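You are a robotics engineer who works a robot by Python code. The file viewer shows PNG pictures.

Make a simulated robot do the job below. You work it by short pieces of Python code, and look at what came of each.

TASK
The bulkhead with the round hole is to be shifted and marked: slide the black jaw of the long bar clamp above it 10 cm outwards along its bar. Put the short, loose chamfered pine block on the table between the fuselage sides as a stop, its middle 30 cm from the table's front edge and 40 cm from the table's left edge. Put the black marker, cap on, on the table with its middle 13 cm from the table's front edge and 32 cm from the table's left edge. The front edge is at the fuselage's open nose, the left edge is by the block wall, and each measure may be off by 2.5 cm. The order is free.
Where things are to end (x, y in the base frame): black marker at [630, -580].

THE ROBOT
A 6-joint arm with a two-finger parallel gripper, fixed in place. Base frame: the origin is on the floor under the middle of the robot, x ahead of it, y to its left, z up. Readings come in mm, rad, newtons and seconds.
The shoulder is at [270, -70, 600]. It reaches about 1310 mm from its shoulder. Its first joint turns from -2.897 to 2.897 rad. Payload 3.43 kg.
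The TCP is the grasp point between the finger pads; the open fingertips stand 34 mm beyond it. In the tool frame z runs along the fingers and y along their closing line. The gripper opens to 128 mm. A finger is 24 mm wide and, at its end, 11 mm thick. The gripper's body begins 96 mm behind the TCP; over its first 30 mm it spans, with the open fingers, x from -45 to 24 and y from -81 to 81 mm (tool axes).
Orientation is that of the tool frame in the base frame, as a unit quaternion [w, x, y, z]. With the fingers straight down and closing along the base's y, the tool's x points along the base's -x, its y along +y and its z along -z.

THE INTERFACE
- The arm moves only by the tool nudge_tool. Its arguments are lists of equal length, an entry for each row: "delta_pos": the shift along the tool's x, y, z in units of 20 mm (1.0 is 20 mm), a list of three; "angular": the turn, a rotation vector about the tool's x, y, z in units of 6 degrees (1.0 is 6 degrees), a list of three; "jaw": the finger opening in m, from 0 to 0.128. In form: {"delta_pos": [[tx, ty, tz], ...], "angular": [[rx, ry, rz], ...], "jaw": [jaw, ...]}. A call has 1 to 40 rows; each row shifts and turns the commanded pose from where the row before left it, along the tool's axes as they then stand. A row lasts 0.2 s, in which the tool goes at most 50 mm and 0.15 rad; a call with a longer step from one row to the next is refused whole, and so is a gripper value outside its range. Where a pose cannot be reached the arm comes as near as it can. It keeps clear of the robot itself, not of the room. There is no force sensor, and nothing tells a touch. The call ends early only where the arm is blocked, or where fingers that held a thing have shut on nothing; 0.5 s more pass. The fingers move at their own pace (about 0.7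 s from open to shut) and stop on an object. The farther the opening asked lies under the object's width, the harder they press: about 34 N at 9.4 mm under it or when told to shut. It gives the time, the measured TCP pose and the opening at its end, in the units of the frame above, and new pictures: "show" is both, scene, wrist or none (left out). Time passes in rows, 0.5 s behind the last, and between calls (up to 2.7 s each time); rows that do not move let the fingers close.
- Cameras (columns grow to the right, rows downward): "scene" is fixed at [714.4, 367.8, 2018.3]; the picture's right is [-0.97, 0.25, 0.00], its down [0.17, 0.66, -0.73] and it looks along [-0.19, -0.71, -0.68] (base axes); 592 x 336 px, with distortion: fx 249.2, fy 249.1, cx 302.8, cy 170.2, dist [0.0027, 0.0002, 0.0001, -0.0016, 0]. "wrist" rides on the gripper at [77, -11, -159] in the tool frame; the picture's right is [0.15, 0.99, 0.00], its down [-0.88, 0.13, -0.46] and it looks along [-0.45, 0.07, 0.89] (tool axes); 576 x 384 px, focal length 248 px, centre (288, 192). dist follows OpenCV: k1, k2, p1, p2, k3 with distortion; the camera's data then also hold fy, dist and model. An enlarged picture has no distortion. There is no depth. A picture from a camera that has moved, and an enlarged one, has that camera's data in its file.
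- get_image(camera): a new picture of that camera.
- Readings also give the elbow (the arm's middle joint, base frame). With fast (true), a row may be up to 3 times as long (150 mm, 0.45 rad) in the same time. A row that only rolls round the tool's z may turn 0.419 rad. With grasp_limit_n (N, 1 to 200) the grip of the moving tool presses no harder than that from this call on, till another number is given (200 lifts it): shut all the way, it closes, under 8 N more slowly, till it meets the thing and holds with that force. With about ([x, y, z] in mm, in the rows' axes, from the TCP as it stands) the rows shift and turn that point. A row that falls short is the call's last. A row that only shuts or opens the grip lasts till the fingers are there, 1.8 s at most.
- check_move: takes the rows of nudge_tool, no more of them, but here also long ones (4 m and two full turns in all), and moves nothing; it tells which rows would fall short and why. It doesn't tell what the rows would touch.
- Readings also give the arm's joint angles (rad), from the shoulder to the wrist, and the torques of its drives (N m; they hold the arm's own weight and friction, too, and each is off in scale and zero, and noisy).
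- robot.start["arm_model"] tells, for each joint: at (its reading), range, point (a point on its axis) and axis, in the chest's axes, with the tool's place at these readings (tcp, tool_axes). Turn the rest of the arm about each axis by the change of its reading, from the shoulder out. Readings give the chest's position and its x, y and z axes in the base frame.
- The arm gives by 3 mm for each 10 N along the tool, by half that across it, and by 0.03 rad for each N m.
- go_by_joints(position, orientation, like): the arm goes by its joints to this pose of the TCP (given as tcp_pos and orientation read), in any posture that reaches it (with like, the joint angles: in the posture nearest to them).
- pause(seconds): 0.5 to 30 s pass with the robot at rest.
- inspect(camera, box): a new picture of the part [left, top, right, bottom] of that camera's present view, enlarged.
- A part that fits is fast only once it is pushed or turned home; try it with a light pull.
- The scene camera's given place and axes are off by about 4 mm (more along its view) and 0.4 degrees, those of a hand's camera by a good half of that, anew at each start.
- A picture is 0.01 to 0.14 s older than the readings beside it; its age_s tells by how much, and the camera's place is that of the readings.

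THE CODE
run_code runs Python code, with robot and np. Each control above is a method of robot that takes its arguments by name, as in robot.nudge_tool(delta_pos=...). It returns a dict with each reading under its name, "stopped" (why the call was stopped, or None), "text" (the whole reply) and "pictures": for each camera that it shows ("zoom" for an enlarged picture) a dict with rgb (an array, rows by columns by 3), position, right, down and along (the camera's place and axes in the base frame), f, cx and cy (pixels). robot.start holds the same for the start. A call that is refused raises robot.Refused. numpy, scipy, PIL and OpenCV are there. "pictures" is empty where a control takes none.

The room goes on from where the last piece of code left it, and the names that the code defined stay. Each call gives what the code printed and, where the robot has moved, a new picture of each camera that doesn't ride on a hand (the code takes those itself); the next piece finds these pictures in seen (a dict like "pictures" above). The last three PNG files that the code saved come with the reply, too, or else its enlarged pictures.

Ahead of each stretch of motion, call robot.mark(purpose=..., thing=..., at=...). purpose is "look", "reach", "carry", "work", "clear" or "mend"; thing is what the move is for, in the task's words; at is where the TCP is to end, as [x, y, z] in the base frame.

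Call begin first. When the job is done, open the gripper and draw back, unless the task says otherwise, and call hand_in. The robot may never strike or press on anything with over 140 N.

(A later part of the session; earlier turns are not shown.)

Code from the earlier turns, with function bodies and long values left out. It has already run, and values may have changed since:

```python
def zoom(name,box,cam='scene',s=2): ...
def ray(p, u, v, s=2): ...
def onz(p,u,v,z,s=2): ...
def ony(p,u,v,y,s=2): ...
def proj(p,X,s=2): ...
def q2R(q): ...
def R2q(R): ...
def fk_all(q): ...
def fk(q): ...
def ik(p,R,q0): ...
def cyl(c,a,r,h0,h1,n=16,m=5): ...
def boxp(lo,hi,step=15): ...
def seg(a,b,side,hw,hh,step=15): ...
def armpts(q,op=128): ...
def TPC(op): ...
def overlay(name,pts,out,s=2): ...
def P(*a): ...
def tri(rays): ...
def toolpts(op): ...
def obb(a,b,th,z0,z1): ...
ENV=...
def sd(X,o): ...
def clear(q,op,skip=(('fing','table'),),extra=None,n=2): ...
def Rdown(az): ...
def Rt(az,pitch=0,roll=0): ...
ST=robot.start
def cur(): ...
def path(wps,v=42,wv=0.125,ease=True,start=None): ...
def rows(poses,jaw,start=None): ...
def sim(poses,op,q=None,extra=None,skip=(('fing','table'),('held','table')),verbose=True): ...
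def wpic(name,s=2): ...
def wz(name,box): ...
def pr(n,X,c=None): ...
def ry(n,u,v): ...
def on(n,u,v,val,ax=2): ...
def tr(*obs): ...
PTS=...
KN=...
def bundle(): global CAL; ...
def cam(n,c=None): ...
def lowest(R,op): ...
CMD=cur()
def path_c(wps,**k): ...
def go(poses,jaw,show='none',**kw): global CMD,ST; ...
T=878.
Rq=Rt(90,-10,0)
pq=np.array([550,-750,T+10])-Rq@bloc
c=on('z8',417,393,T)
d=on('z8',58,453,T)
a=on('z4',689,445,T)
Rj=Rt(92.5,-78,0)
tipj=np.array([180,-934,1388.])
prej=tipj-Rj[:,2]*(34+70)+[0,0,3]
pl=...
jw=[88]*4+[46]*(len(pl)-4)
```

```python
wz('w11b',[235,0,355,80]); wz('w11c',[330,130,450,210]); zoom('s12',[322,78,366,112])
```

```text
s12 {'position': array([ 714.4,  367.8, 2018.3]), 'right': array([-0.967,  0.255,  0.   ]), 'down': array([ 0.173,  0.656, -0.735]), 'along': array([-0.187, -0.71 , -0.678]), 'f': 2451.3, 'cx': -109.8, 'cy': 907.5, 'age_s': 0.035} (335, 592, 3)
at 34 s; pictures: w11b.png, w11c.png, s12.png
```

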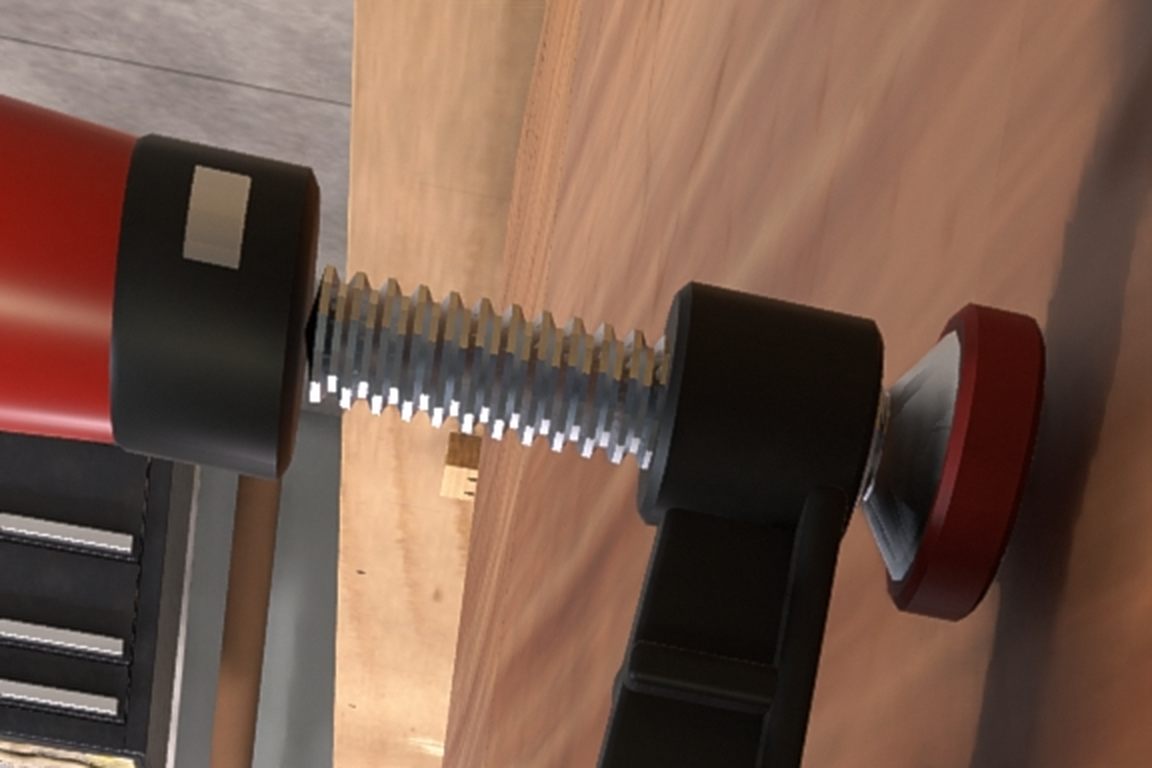

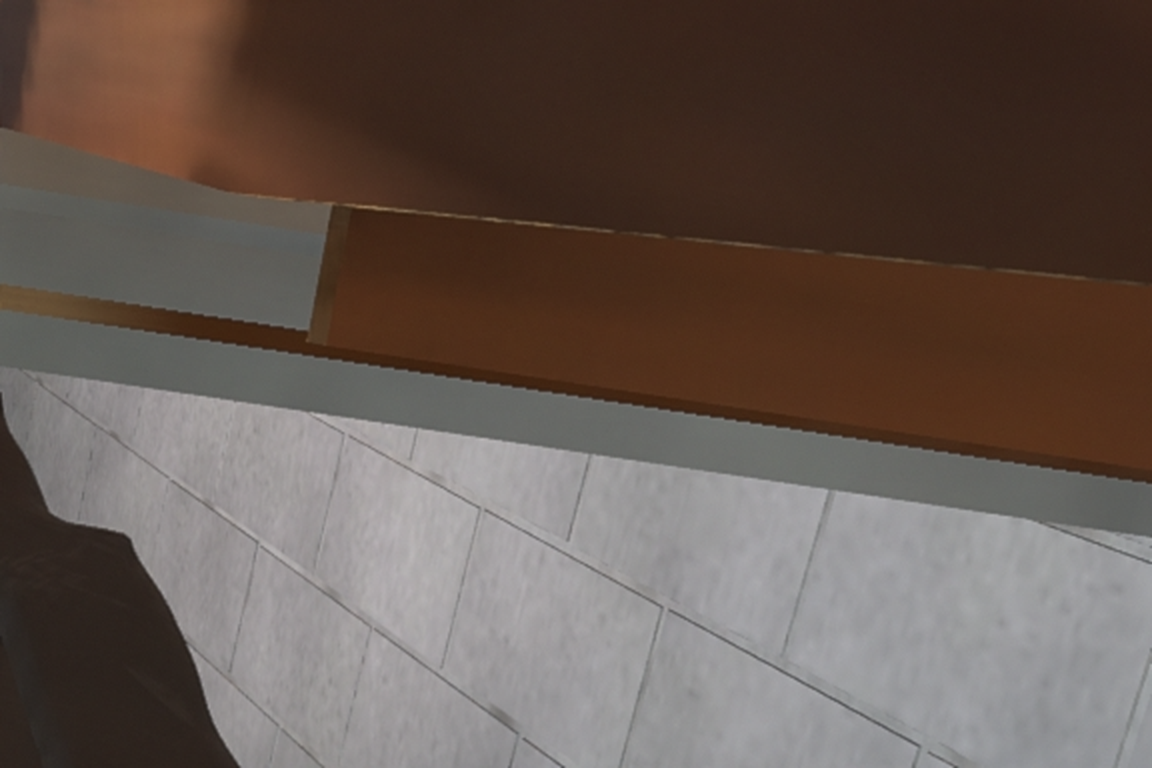

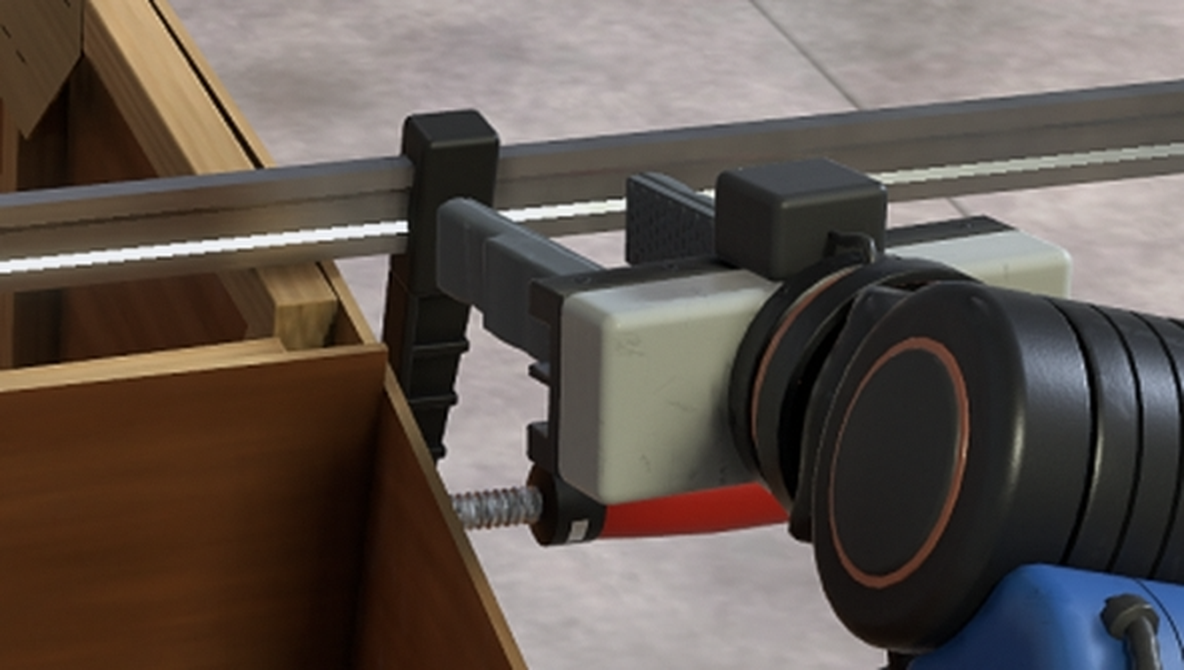

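```python
p,R=cur()
P('tips pred',pr('s12',p+R@[-12,-23,34]),'obs 627,178',pr('s12',p+R@[12,-23,34]),'obs 626,264')
PTS['label']=[('s12',578,531),('w11b',218,217)]
PTS['bulkc']=[('c1',450,578),('w11c',306,342)]
PTS['h1']=[('c1',521,250),('w11a',700,596)]
PTS['h2']=[('c1',628,241),('w11a',507,572)]
PTS['h3']=[('c1',497,486),('w11a',772,178)]
PTS['h4']=[('c1',605,476),('w11a',568,144)]
KN+=[('s12',627,178,p+R@[-12,-23,34]),('s12',626,264,p+R@[12,-23,34])]
Tn=bundle()
P('head back top',on('c1',482,209,1400),on('c1',592,196,1400))
def plane(n,a,b):
    o,d1=ry(n,*a); _,d2=ry(n,*b); nn=np.cross(d1,d2); nn/=np.linalg.norm(nn); return nn,nn@o
def line(p1,p2,xs):
    return [np.linalg.solve(np.array([p1[0],p2[0],[1,0,0]]),[p1[1],p2[1],x]) for x in xs]
P('bar top front',*line(plane('z11',(0,207),(1183,92)),plane('w11a',(0,412),(1151,583)),[300,180,80]))
P('bar bot front',*line(plane('z11',(0,294),(1183,178)),plane('w11a',(0,157),(932,305)),[300,180,80]))
P('bar top front2',*line(plane('z11',(0,207),(1183,92)),plane('w11',(0,237),(1151,407)),[300,180,80]))
```

```text
tips pred [625.5 166.5] obs 627,178 [623.3 253.3] obs 626,264
cal [-2.28 -3.83  4.62 -0.04 -0.32 -0.14  2.64  1.29 -3.58 -0.19  0.11  0.07] T 879.7073741416217 +- 0.9616511691522526 cost 20.945468229051706 150
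screw [ 923.6 -495.7  897.7] [-0.2 -0.4] [0.4 0.6] [-0.1  1. ]
Tside [ 723.2 -471.   879.8] [0.1 1.1] [-1.5  0.8]
battop [ 745.2 -478.1  894.2] [0.1 1. ] [ 0.4 -1.5] [1.4 0.6]
Tbat [ 744.3 -478.7  879.7] [-1.3 -0.5] [-0.4  0.7] [-2.8 -2.5]
Tcorner [ 948.  -450.7  879.5] [ 0.6 -0.5] [3.1 1.9]
apron [ 897.5 -452.4  810.4] [-0.2 -0.1] [-0.2 -0.7]
Tb1 [ 868.9 -615.3  879.7] [-0.5 -0.8] [ 1.  -3.3]
Tb2 [ 889.4 -617.6  879.6] [ 1.1 -0. ] [1.9 3.8]
b3 [ 889.1 -615.4  904.6] [-0.1 -0.6] [ 1.1 -1.3]
Ffloor [ 909.  -460.6    0.5] [0.3 0.2] [ 0.9 -0. ] [-0.6  1.6]
nail [ 880.3 -459.5  153. ] [-0.7 -0.1] [ 1.6 -1.5] [-0.9 -0.1]
TcornerR [ 114.2 -450.1  879.5] [ 0.1 -0.7] [3.4 3. ]
TscrewR [ 131.6 -479.8  879.7] [-0.2 -0.1] [ 1.1 -0.5]
Tblk [ 153.4 -613.1  880.3] [-0.2  1.3] [-3.8 -1.9]
blk1 [ 153.5 -613.2  894. ] [0.8 0.5] [-2.8  3.6]
blk2 [ 160.3 -614.3  900.6] [-0.5 -0.3] [ 1.6 -1.9]
blk3 [ 143.9 -678.9  901.4] [-0.3 -0.3] [ 1.1 -1.2]
blk4 [ 137.3 -677.9  894. ] [0.6 0.5] [-2.3  2.5]
label [ 138.8 -904.  1287.2] [ 0.5 -1. ] [ 1.5 -1.5]
bulkc [ 233.5 -838.6 1389.5] [ 1.1 -2.3] [11.5 -5.6]
h1 [ 197.3 -909.1 1414.2] [-0.7  0.6] [-5.8  2.4]
h2 [ 176.7 -908.8 1413.8] [ 0.2 -0.2] [ 1.1 -0.6]
h3 [ 198.  -908.7 1369.4] [-0.6  0.7] [-4.   2.6]
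h4 [ 176.7 -908.8 1368.8] [-0.2  0.2] [-1.   0.7]
known [ 7.4 -0.9] [4.3 0.8] [-5.5 -1.6] [-6.4  6.6] [ 5.9 -0.2] [-3.2 -1.6] [-0.8  2.9] [ 3.8 -0.8] [-2. -0.] [-3.4  0.4]
head back top [ 185.8 -957.6 1400. ] [ 164.  -957.8 1400. ]
bar top front [ 300.  -913.5 1407.3] [ 180.  -912.8 1405.4] [  80.  -912.3 1403.8]
bar bot front [ 300.  -913.9 1380.8] [ 180.  -912.1 1379.1] [  80.  -910.5 1377.8]
bar top front2 [ 300.  -914.8 1406.7] [ 180.  -913.9 1404.9] [  80.  -913.1 1403.4]
at 34 s; pictures: none, as the robot has not moved
```

```python
P('head back top',on('c1',484,209,1415.3),on('c1',592,196,1415.3))
for y in (-455,-466,-475): P('front top corner',on('s11',523,403,y,1))
ENV.update({'right':obb([268,-460],[255,-600],9,T,1360),'right2':obb([255,-600],[234,-840],9,T,1381),'right3':obb([235,-838],[205,-1200],8,T,1381),
 'bulk':obb([232,-842],[762,-845],8,1300,1391),
 'bar':obb([-230,-918],[780,-918],7,1379,1405.3),'head':obb([175,-918],[199.5,-918],20,1368,1415.5),'jarm':obb([177,-918],[200,-918],18,1270,1368),'handle':obb([40,-918],[177,-918],32,1276,1308)})
overlay('s11',{k:v for k,v in armpts(np.array(ST['joint angles']),46).items() if k in('fore2','fore1')},'o1.png')
for pit in (6,8,10,12):
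  for az in (91,92.5,94):
    R=Rt(az,-(90-pit),0); p=np.array([187.2,-928,1418])-R[:,2]*34
    q,e=ik(p,R,ST['joint angles']); print(pit,az,round(e,3),q,clear(q,45,n=5))
```

```text
head back top [ 198.6 -924.9 1415.3] [ 177.7 -925.2 1415.3]
front top corner [ 271.9 -455.  1359.2]
front top corner [ 265.9 -466.  1350.3]
front top corner [ 261.  -475.  1343.1]
6 91 0.0 [ 1.721  0.267  0.     0.724  0.261  0.7   -0.219] [(1.5, 'fing', 'bar'), (7.6, 'fore2', 'right'), (9.9, 'fing', 'head'), (16.1, 'fore2', 'right2'), (20.2, 'fing', 'bulk')]
6 92.5 0.0 [ 1.734  0.271  0.     0.718  0.319  0.711 -0.266] [(1.5, 'fing', 'bar'), (9.5, 'fing', 'head'), (11.1, 'fore2', 'right'), (20.7, 'fing', 'bulk'), (21.7, 'fore2', 'right2')]
6 94 0.0 [ 1.747  0.275  0.     0.712  0.374  0.724 -0.311] [(1.5, 'fing', 'bar'), (9.1, 'fing', 'head'), (14.7, 'fore2', 'right'), (21.2, 'fing', 'bulk'), (22.7, 'body', 'right2')]
8 91 0.0 [ 1.721  0.293  0.     0.658  0.239  0.773 -0.196] [(1.8, 'fing', 'bar'), (8.5, 'fore2', 'right'), (9.9, 'fing', 'head'), (16.3, 'fore2', 'right2'), (22.8, 'fing', 'bulk')]
8 92.5 0.0 [ 1.734  0.297  0.     0.652  0.292  0.783 -0.238] [(1.8, 'fing', 'bar'), (9.5, 'fing', 'head'), (11.6, 'fore2', 'right'), (21.6, 'fore2', 'right2'), (23.0, 'fing', 'bulk')]
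8 94 0.0 [ 1.746  0.301  0.     0.645  0.344  0.795 -0.279] [(1.8, 'fing', 'bar'), (9.0, 'fing', 'head'), (15.1, 'fore2', 'right'), (23.5, 'fing', 'bulk'), (25.2, 'fing', 'right3')]
10 91 0.0 [ 1.721  0.324  0.     0.581  0.22   0.852 -0.175] [(2.1, 'fing', 'bar'), (8.8, 'fore2', 'right'), (9.9, 'fing', 'head'), (18.3, 'fore2', 'right2'), (25.2, 'fing', 'bulk')]
10 92.5 0.0 [ 1.733  0.328  0.     0.574  0.269  0.862 -0.213] [(2.1, 'fing', 'bar'), (9.5, 'fing', 'head'), (12.2, 'fore2', 'right'), (22.8, 'fore2', 'right2'), (25.3, 'fing', 'right3')]
10 94 0.0 [ 1.746  0.333  0.     0.566  0.317  0.874 -0.25 ] [(2.1, 'fing', 'bar'), (9.0, 'fing', 'head'), (15.5, 'fore2', 'right'), (25.3, 'fing', 'right3'), (25.8, 'fing', 'bulk')]
12 91 0.0 [ 1.72   0.364  0.     0.484  0.202  0.941 -0.155] [(2.4, 'fing', 'bar'), (8.8, 'fore2', 'right'), (9.9, 'fing', 'head'), (17.5, 'fore2', 'right2'), (25.4, 'fing', 'right3')]
12 92.5 0.0 [ 1.733  0.37   0.     0.475  0.248  0.951 -0.188] [(2.4, 'fing', 'bar'), (9.5, 'fing', 'head'), (12.2, 'fore2', 'right'), (22.9, 'fore2', 'right2'), (25.4, 'fing', 'right3')]
12 94 0.0 [ 1.745  0.376  0.     0.464  0.292  0.964 -0.221] [(1.9, 'fing', 'bar'), (9.0, 'fing', 'head'), (15.9, 'fore2', 'right'), (25.4, 'fing', 'right3'), (28.2, 'fing', 'bulk')]
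at 34 s; pictures: o1.png
```

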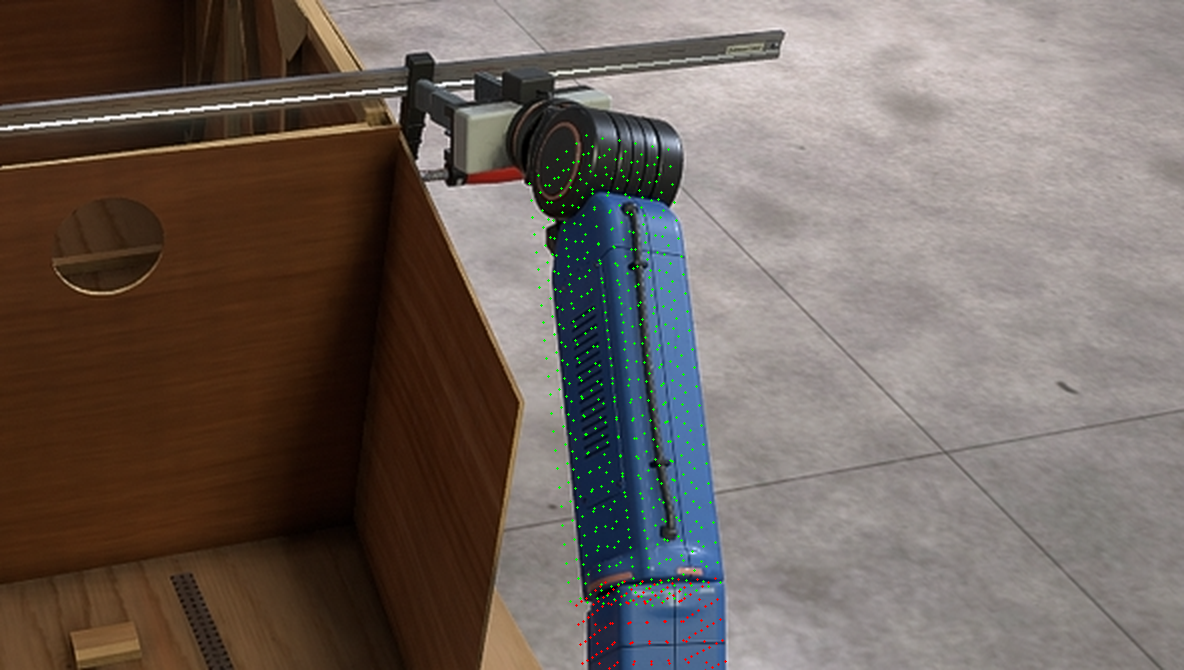

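```python
Rj=Rt(93,-82,0); tipj=np.array([187.2,-927,1418.]); pj=tipj-Rj[:,2]*34
robot.mark(purpose='reach',thing='black jaw of the long bar clamp',at=pj.round().tolist())
pl=path_c([(pj-Rj[:,2]*19,Rj)],v=25)
go(pl,46)
wz('w12',[228,120,348,200]); zoom('s13',[322,76,356,98]); zoom('s14',[290,75,440,185])
p,R=cur(); P('lower corners',p+R@[12,-23,34],p+R@[12,23,34])
P('pred',pr('w12',[197.3,-909.1,1414.2]),pr('w12',[176.7,-908.8,1413.8]))
```

```text
at [ 182.7 -875.9 1424. ] err [-1.8 -1.3 -1.4] deg [ 0.1  0.  -0. ] open 45.9 None
[1.752, 0.269, 0.0, 0.672, 0.328, 0.799, -0.265] [0.31, -33.19, -1.38, -12.79, 0.3, -1.01, -0.09]
s13 {'position': array([ 714.4,  367.8, 2018.3]), 'right': array([-0.967,  0.255,  0.   ]), 'down': array([ 0.173,  0.656, -0.735]), 'along': array([-0.187, -0.71 , -0.678]), 'f': 3786.8, 'cx': -255.3, 'cy': 1432.0, 'age_s': 0.024} (335, 592, 3)
s14 {'position': array([ 714.4,  367.8, 2018.3]), 'right': array([-0.967,  0.255,  0.   ]), 'down': array([ 0.173,  0.656, -0.735]), 'along': array([-0.187, -0.71 , -0.678]), 'f': 757.4, 'cx': 106.5, 'cy': 289.5, 'age_s': 0.024} (335, 592, 3)
lower corners [ 161.3 -909.  1407.4] [ 207.3 -906.7 1407.4]
pred [701.1 442.7] [471.6 409.4]
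at 36 s; pictures: scene, w12.png, s13.png, s14.png
```

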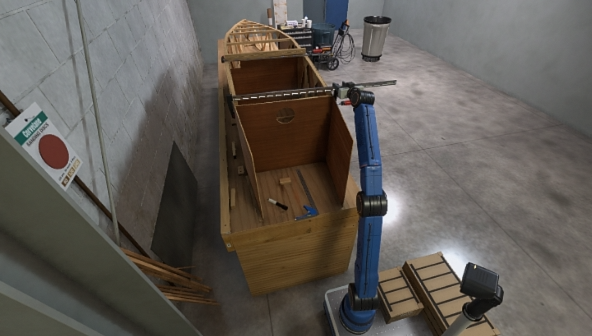

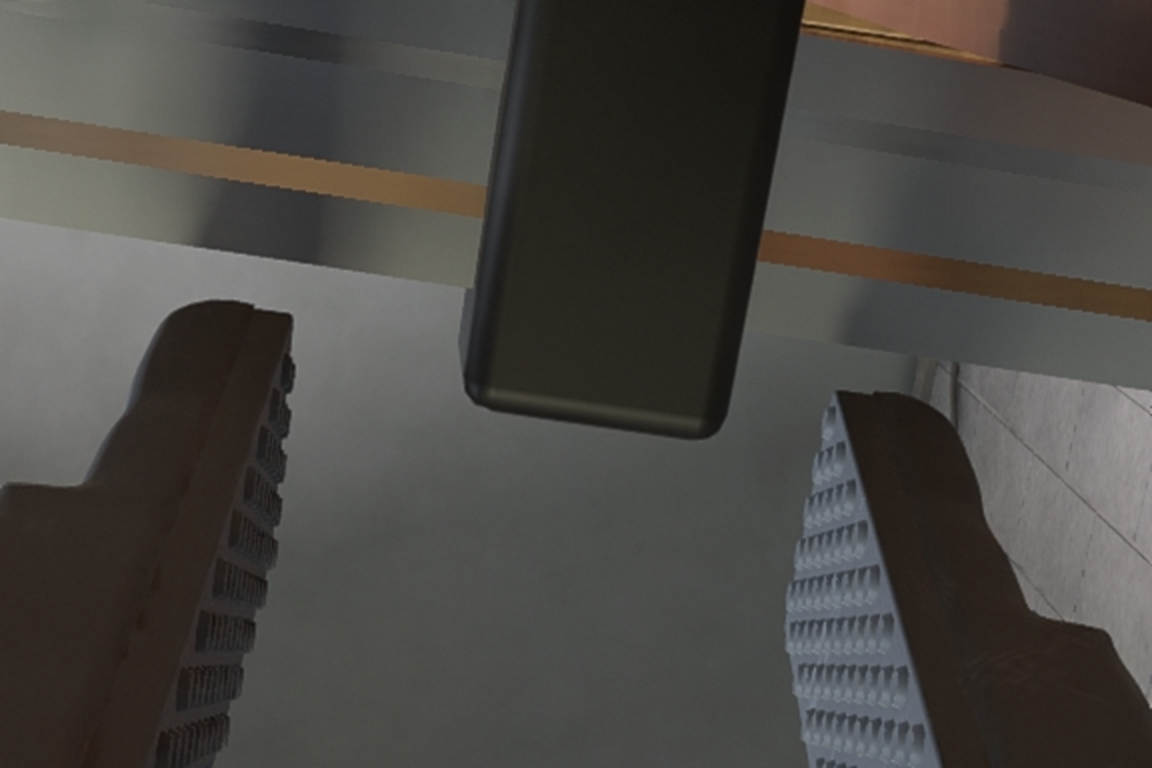

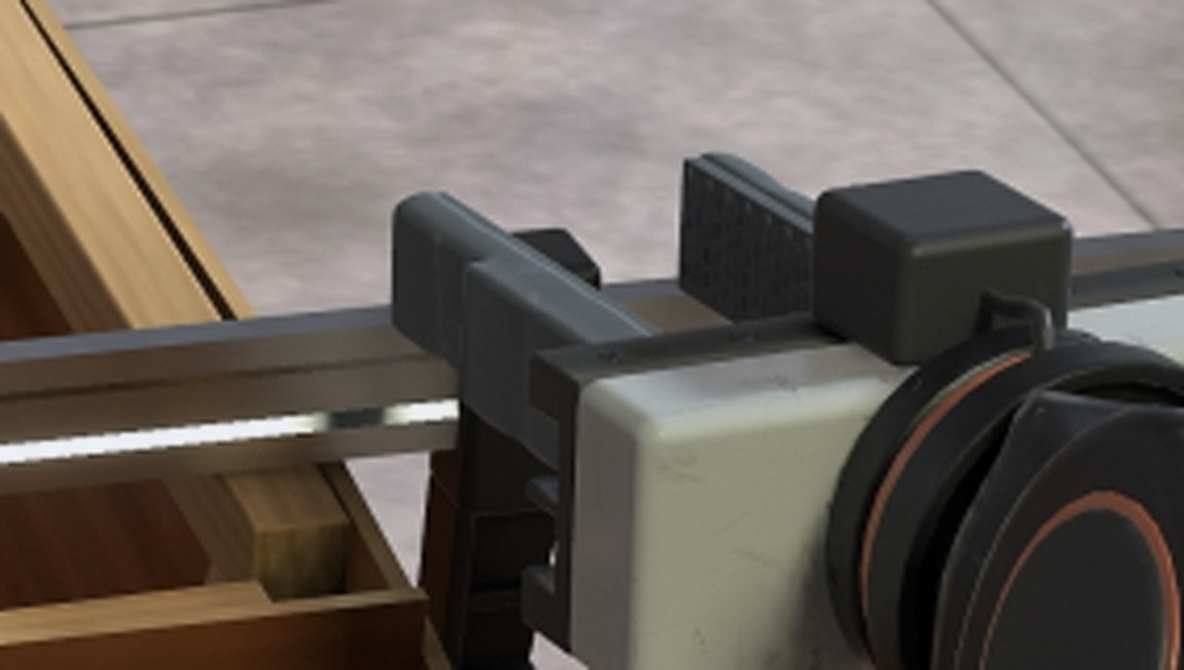

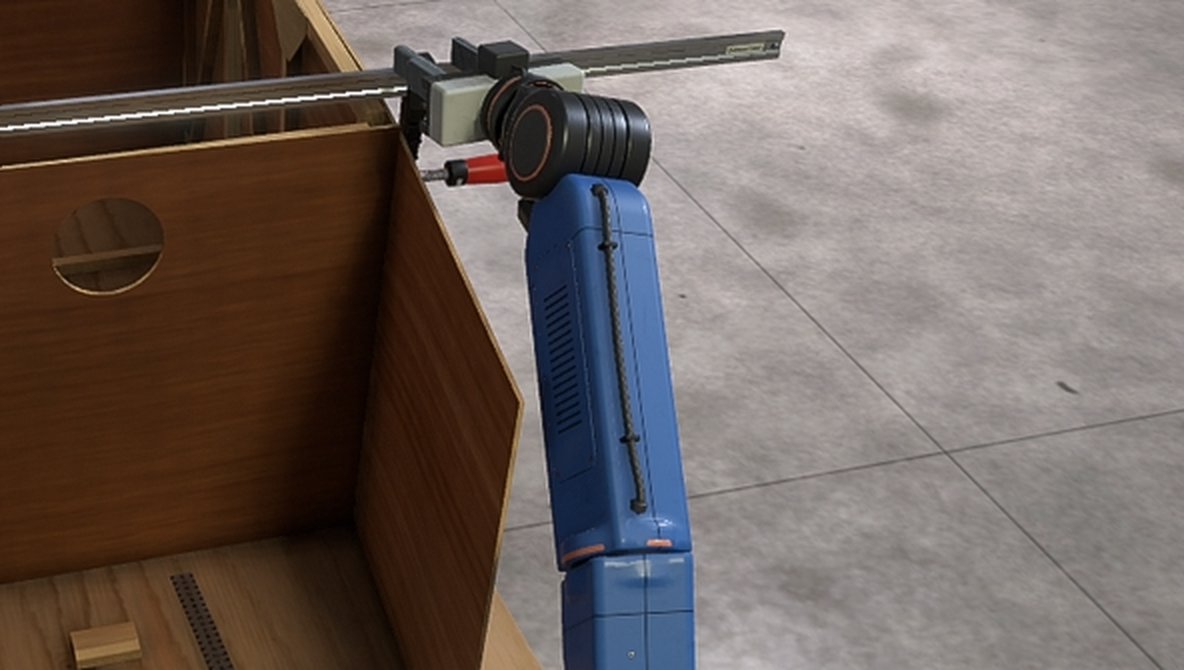

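```python
tgt=CMD[0]+Rj@[0,3.0,19.5]
pl=path_c([(tgt,Rj)],v=14)
go(pl+[pl[-1]],[46]*len(pl)+[0],grasp_limit_n=200)
wz('w13',[228,120,348,200]); zoom('s15',[322,76,356,98]); zoom('s16',[290,75,440,185])
```

```text
at [ 185.4 -894.1 1421.7] err [-3.1 -0.4 -1. ] deg [ 1.2 -0.   0.3] open 24.3 None
[1.733, 0.307, 0.0, 0.62, 0.271, 0.801, -0.213] [0.32, -33.5, -1.71, -11.77, 0.17, -1.12, -0.29]
s15 {'position': array([ 714.4,  367.8, 2018.3]), 'right': array([-0.967,  0.255,  0.   ]), 'down': array([ 0.173,  0.656, -0.735]), 'along': array([-0.187, -0.71 , -0.678]), 'f': 3786.8, 'cx': -255.3, 'cy': 1432.0, 'age_s': 0.03} (335, 592, 3)
s16 {'position': array([ 714.4,  367.8, 2018.3]), 'right': array([-0.967,  0.255,  0.   ]), 'down': array([ 0.173,  0.656, -0.735]), 'along': array([-0.187, -0.71 , -0.678]), 'f': 757.4, 'cx': 106.5, 'cy': 289.5, 'age_s': 0.03} (335, 592, 3)
at 38 s; pictures: scene, w13.png, s15.png, s16.png
```

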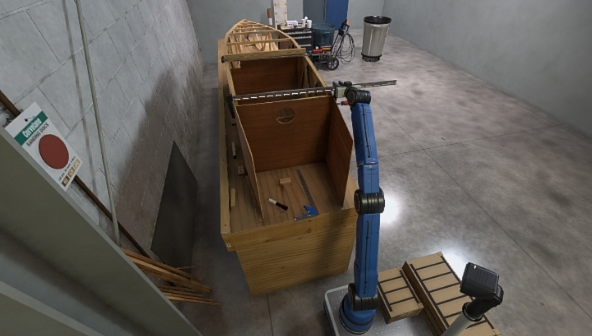

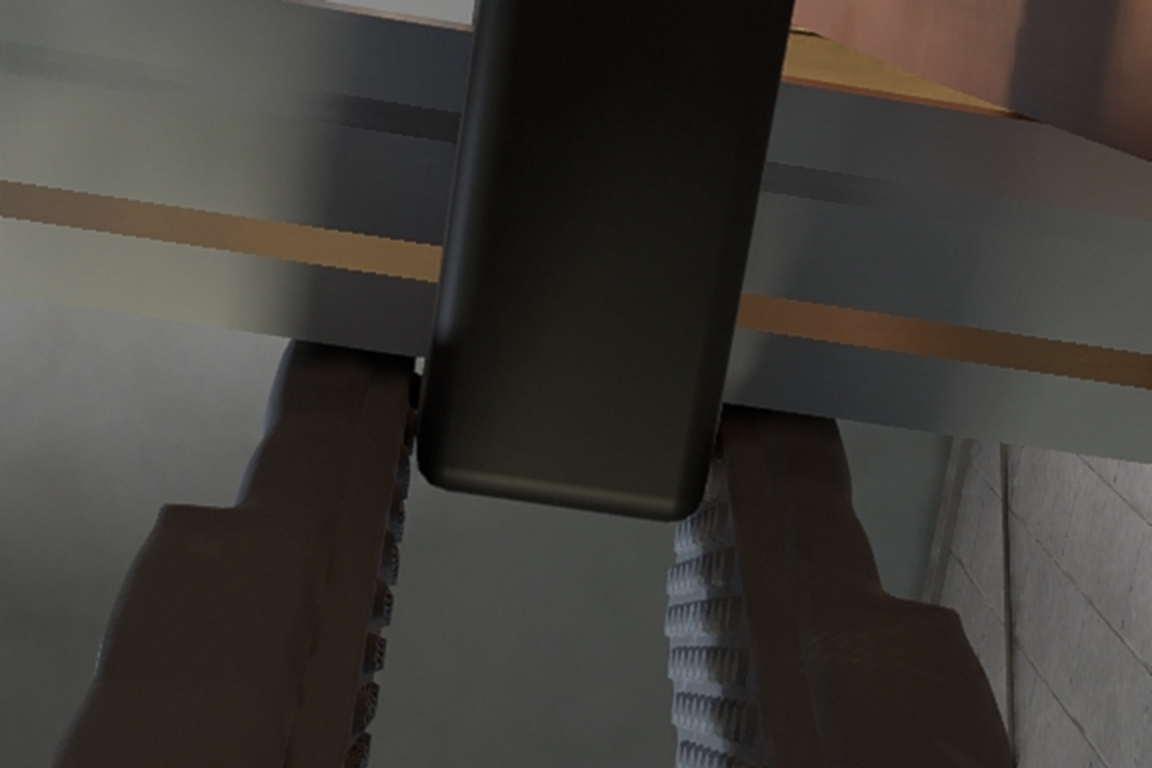

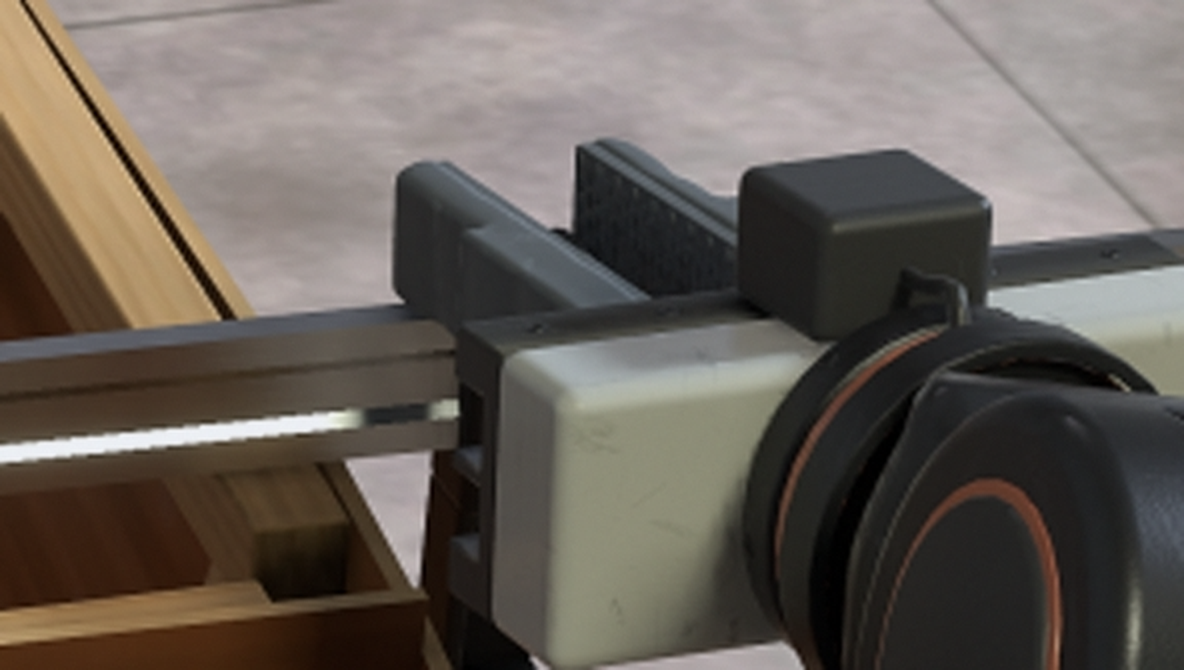

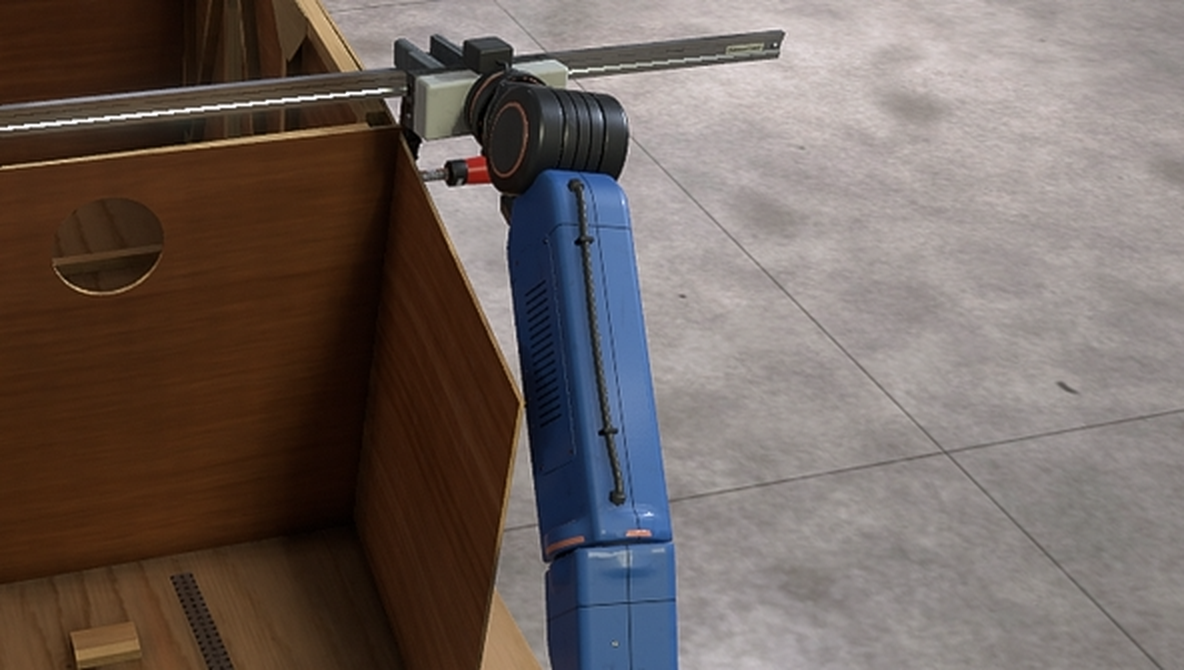

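```python
pS,RS=cur(); gl=np.array([6,0,24.])
g0=pS+RS@gl; gc0=CMD[0]+CMD[1]@gl
dirb=np.array([-1,0.007,-0.015]); dirb/=np.linalg.norm(dirb)
robot.mark(purpose='work',thing='black jaw of the long bar clamp',at=(pS+dirb*100).round().tolist())
R1_=Rt(92.3,-82,0)
pl=path_c([(gc0+dirb*14-R1_@gl,R1_)],v=8)
go(pl,0)
p,R=cur(); P('moved',p+R@gl-g0)
wz('w14',[228,120,348,200]); zoom('s17',[290,75,440,185])
```

```text
at [ 172.6 -892.7 1421.1] err [-2.1  0.9 -1.4] deg [ 0.5 -0.   0.7] open 24.2 None
[1.754, 0.312, 0.0, 0.614, 0.297, 0.806, -0.225] [4.57, -33.01, -1.42, -13.06, -0.75, -1.13, -0.5]
moved [-12.7   1.4  -0.6]
s17 {'position': array([ 714.4,  367.8, 2018.3]), 'right': array([-0.967,  0.255,  0.   ]), 'down': array([ 0.173,  0.656, -0.735]), 'along': array([-0.187, -0.71 , -0.678]), 'f': 757.4, 'cx': 106.5, 'cy': 289.5, 'age_s': 0.016} (335, 592, 3)
at 39 s; pictures: scene, w14.png, s17.png
```

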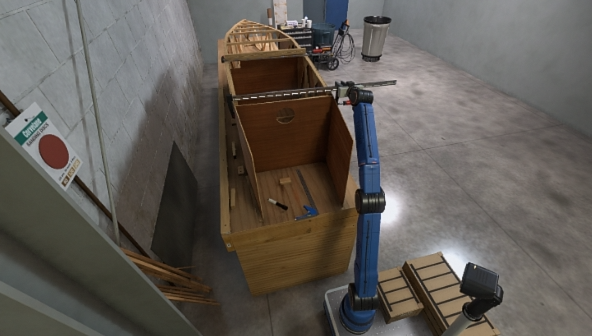

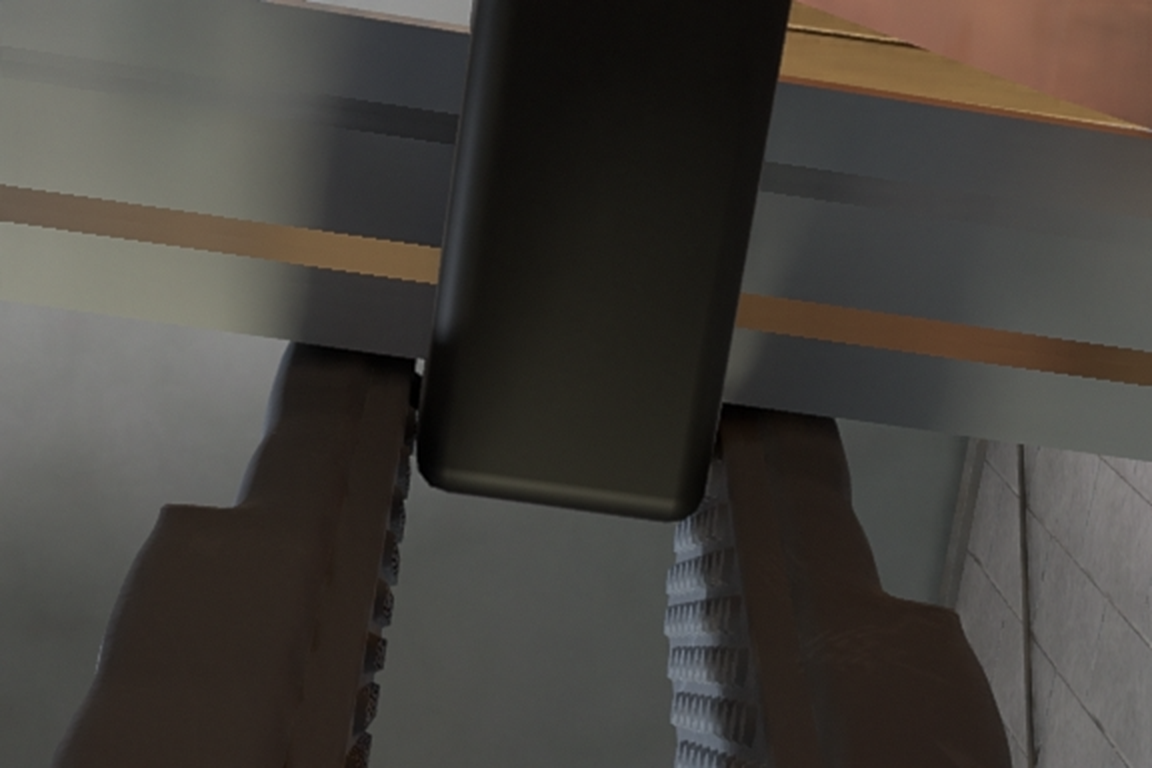

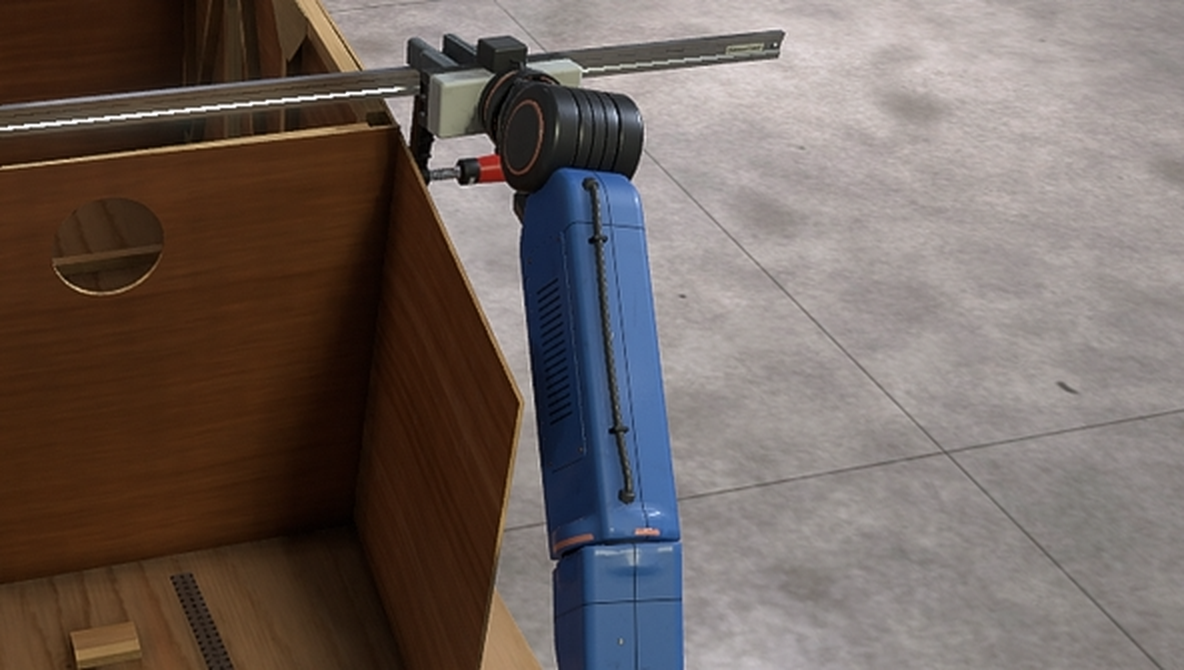

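```python
R2_=Rt(91,-82,0)
pl=path_c([(gc0+dirb*101-R2_@gl,R2_)],v=15)
print(robot.check_move(**rows(pl,0,start=CMD))['text'])
go(pl,0)
p,R=cur(); P('moved',p+R@gl-g0)
wz('w15',[228,120,348,200]); zoom('s18',[290,75,440,185]); zoom('s19',[330,76,384,110])
```

```text
every row is in reach
at [  86.8 -894.4 1419.6] err [-1.5 -1.4 -1.5] deg [ 0.2 -0.1  0.4] open 23.8 None
[1.888, 0.37, 0.0, 0.524, 0.436, 0.867, -0.332] [3.85, -37.24, -1.33, -12.71, -0.43, -1.26, -0.56]
moved [-99.   -0.3  -2.1]
s18 {'position': array([ 714.4,  367.8, 2018.3]), 'right': array([-0.967,  0.255,  0.   ]), 'down': array([ 0.173,  0.656, -0.735]), 'along': array([-0.187, -0.71 , -0.678]), 'f': 757.4, 'cx': 106.5, 'cy': 289.5, 'age_s': 0.022} (335, 592, 3)
s19 {'position': array([ 714.4,  367.8, 2018.3]), 'right': array([-0.967,  0.255,  0.   ]), 'down': array([ 0.173,  0.656, -0.735]), 'along': array([-0.187, -0.71 , -0.678]), 'f': 2445.5, 'cx': -236.7, 'cy': 925.5, 'age_s': 0.022} (335, 592, 3)
at 41 s; pictures: scene, w15.png, s18.png, s19.png
```

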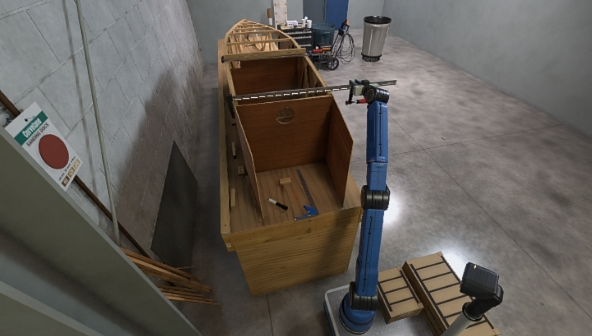

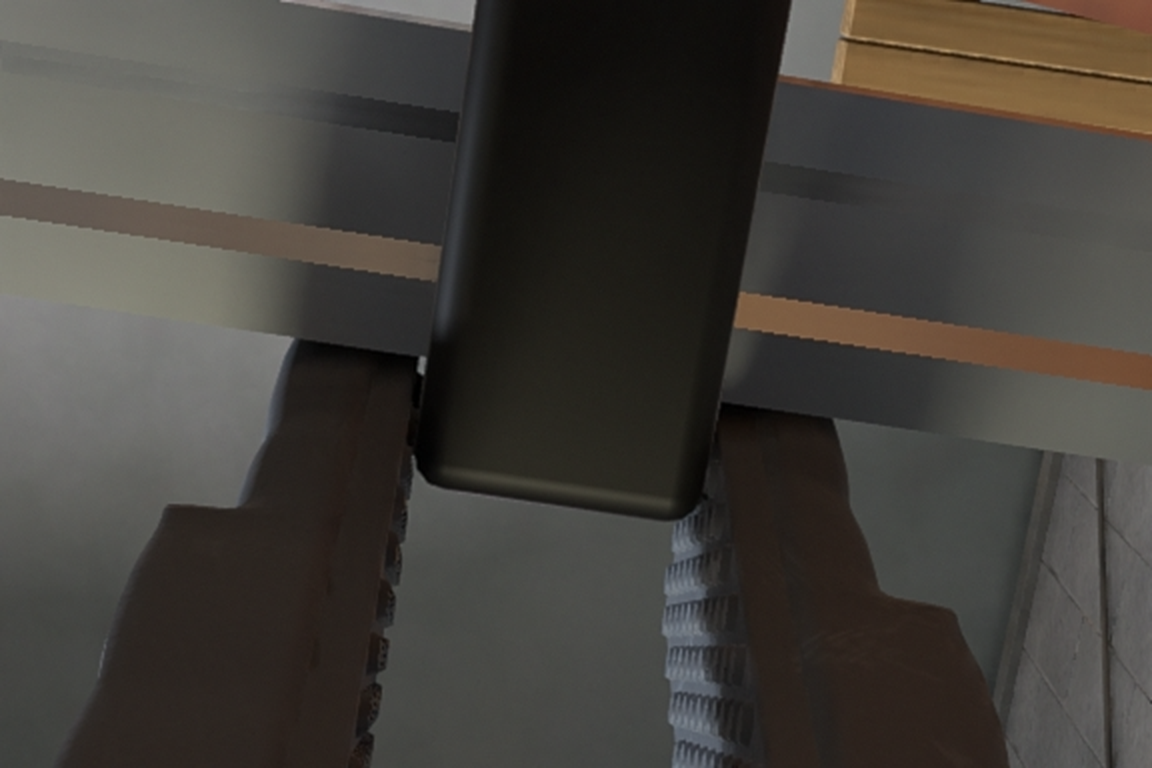

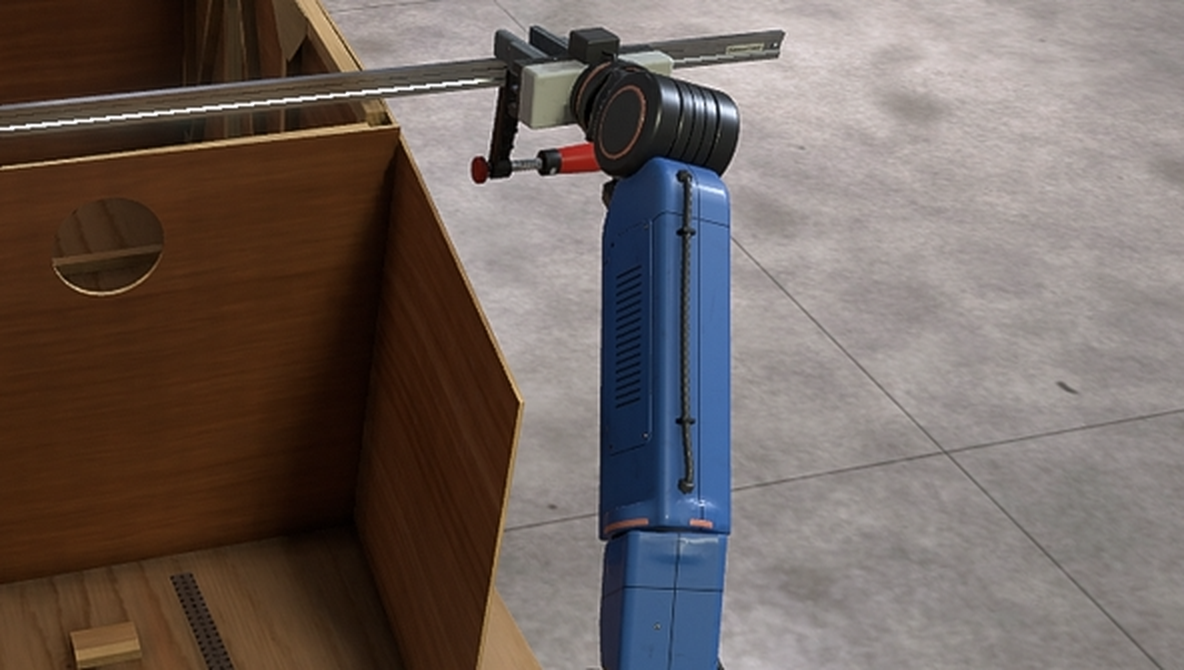

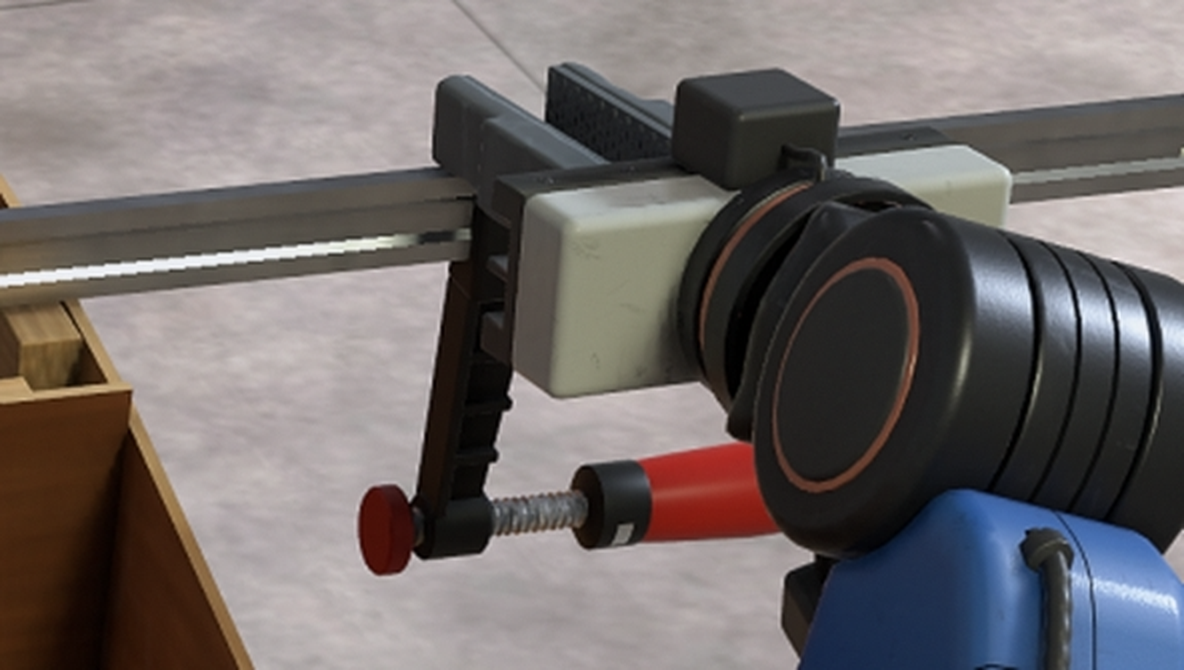

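```python
l0=on('s12',578,531,-904,1); l1=on('s19',623,533,-904,1); P('label shift',l1-l0)
if abs(np.linalg.norm(l1-l0)-100)<5:
    ENV.update({'head':obb([75,-918],[99.5,-918],20,1368,1414),'jarm':obb([77,-918],[100,-918],18,1270,1368),'handle':obb([-60,-918],[77,-918],32,1276,1308)})
    end=CMD[0]-R2_[:,2]*170+[0,0,15]
    robot.mark(purpose='clear',thing='black jaw of the long bar clamp',at=end.round().tolist())
    pl=[CMD]+path_c([(end,R2_)],v=40); jw=[50,50,50]+[128]*(len(pl)-3)
    sim(pl[2:],jw[2:],verbose=False)
    go(pl,jw)
    zoom('e1',[305,68,404,124]); zoom('e2',[215,165,375,245]); zoom('e3',[258,170,328,215])
```

```text
label shift [-99.6   0.   -0.8]
worst (21.3, 'fing', 'head')
at [  83.6 -724.3 1458.4] err [-1.7  0.4 -1.4] deg [-0.2 -0.3 -0.2] open 127.5 None
[2.019, 0.065, 0.0, 0.871, 0.616, 0.887, -0.49] [0.3, -22.11, -1.45, -12.76, 0.54, -0.89, -0.15]
e1 {'position': array([ 714.4,  367.8, 2018.3]), 'right': array([-0.967,  0.255,  0.   ]), 'down': array([ 0.173,  0.656, -0.735]), 'along': array([-0.187, -0.71 , -0.678]), 'f': 1487.6, 'cx': -13.4, 'cy': 610.6, 'age_s': 0.045} (335, 592, 3)
e2 {'position': array([ 714.4,  367.8, 2018.3]), 'right': array([-0.967,  0.255,  0.   ]), 'down': array([ 0.173,  0.656, -0.735]), 'along': array([-0.187, -0.71 , -0.678]), 'f': 922.7, 'cx': 324.2, 'cy': 38.2, 'age_s': 0.045} (335, 592, 3)
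e3 {'position': array([ 714.4,  367.8, 2018.3]), 'right': array([-0.967,  0.255,  0.   ]), 'down': array([ 0.173,  0.656, -0.735]), 'along': array([-0.187, -0.71 , -0.678]), 'f': 1851.9, 'cx': 368.5, 'cy': 1.1, 'age_s': 0.045} (335, 592, 3)
at 43 s; pictures: scene, e1.png, e2.png, e3.png
```

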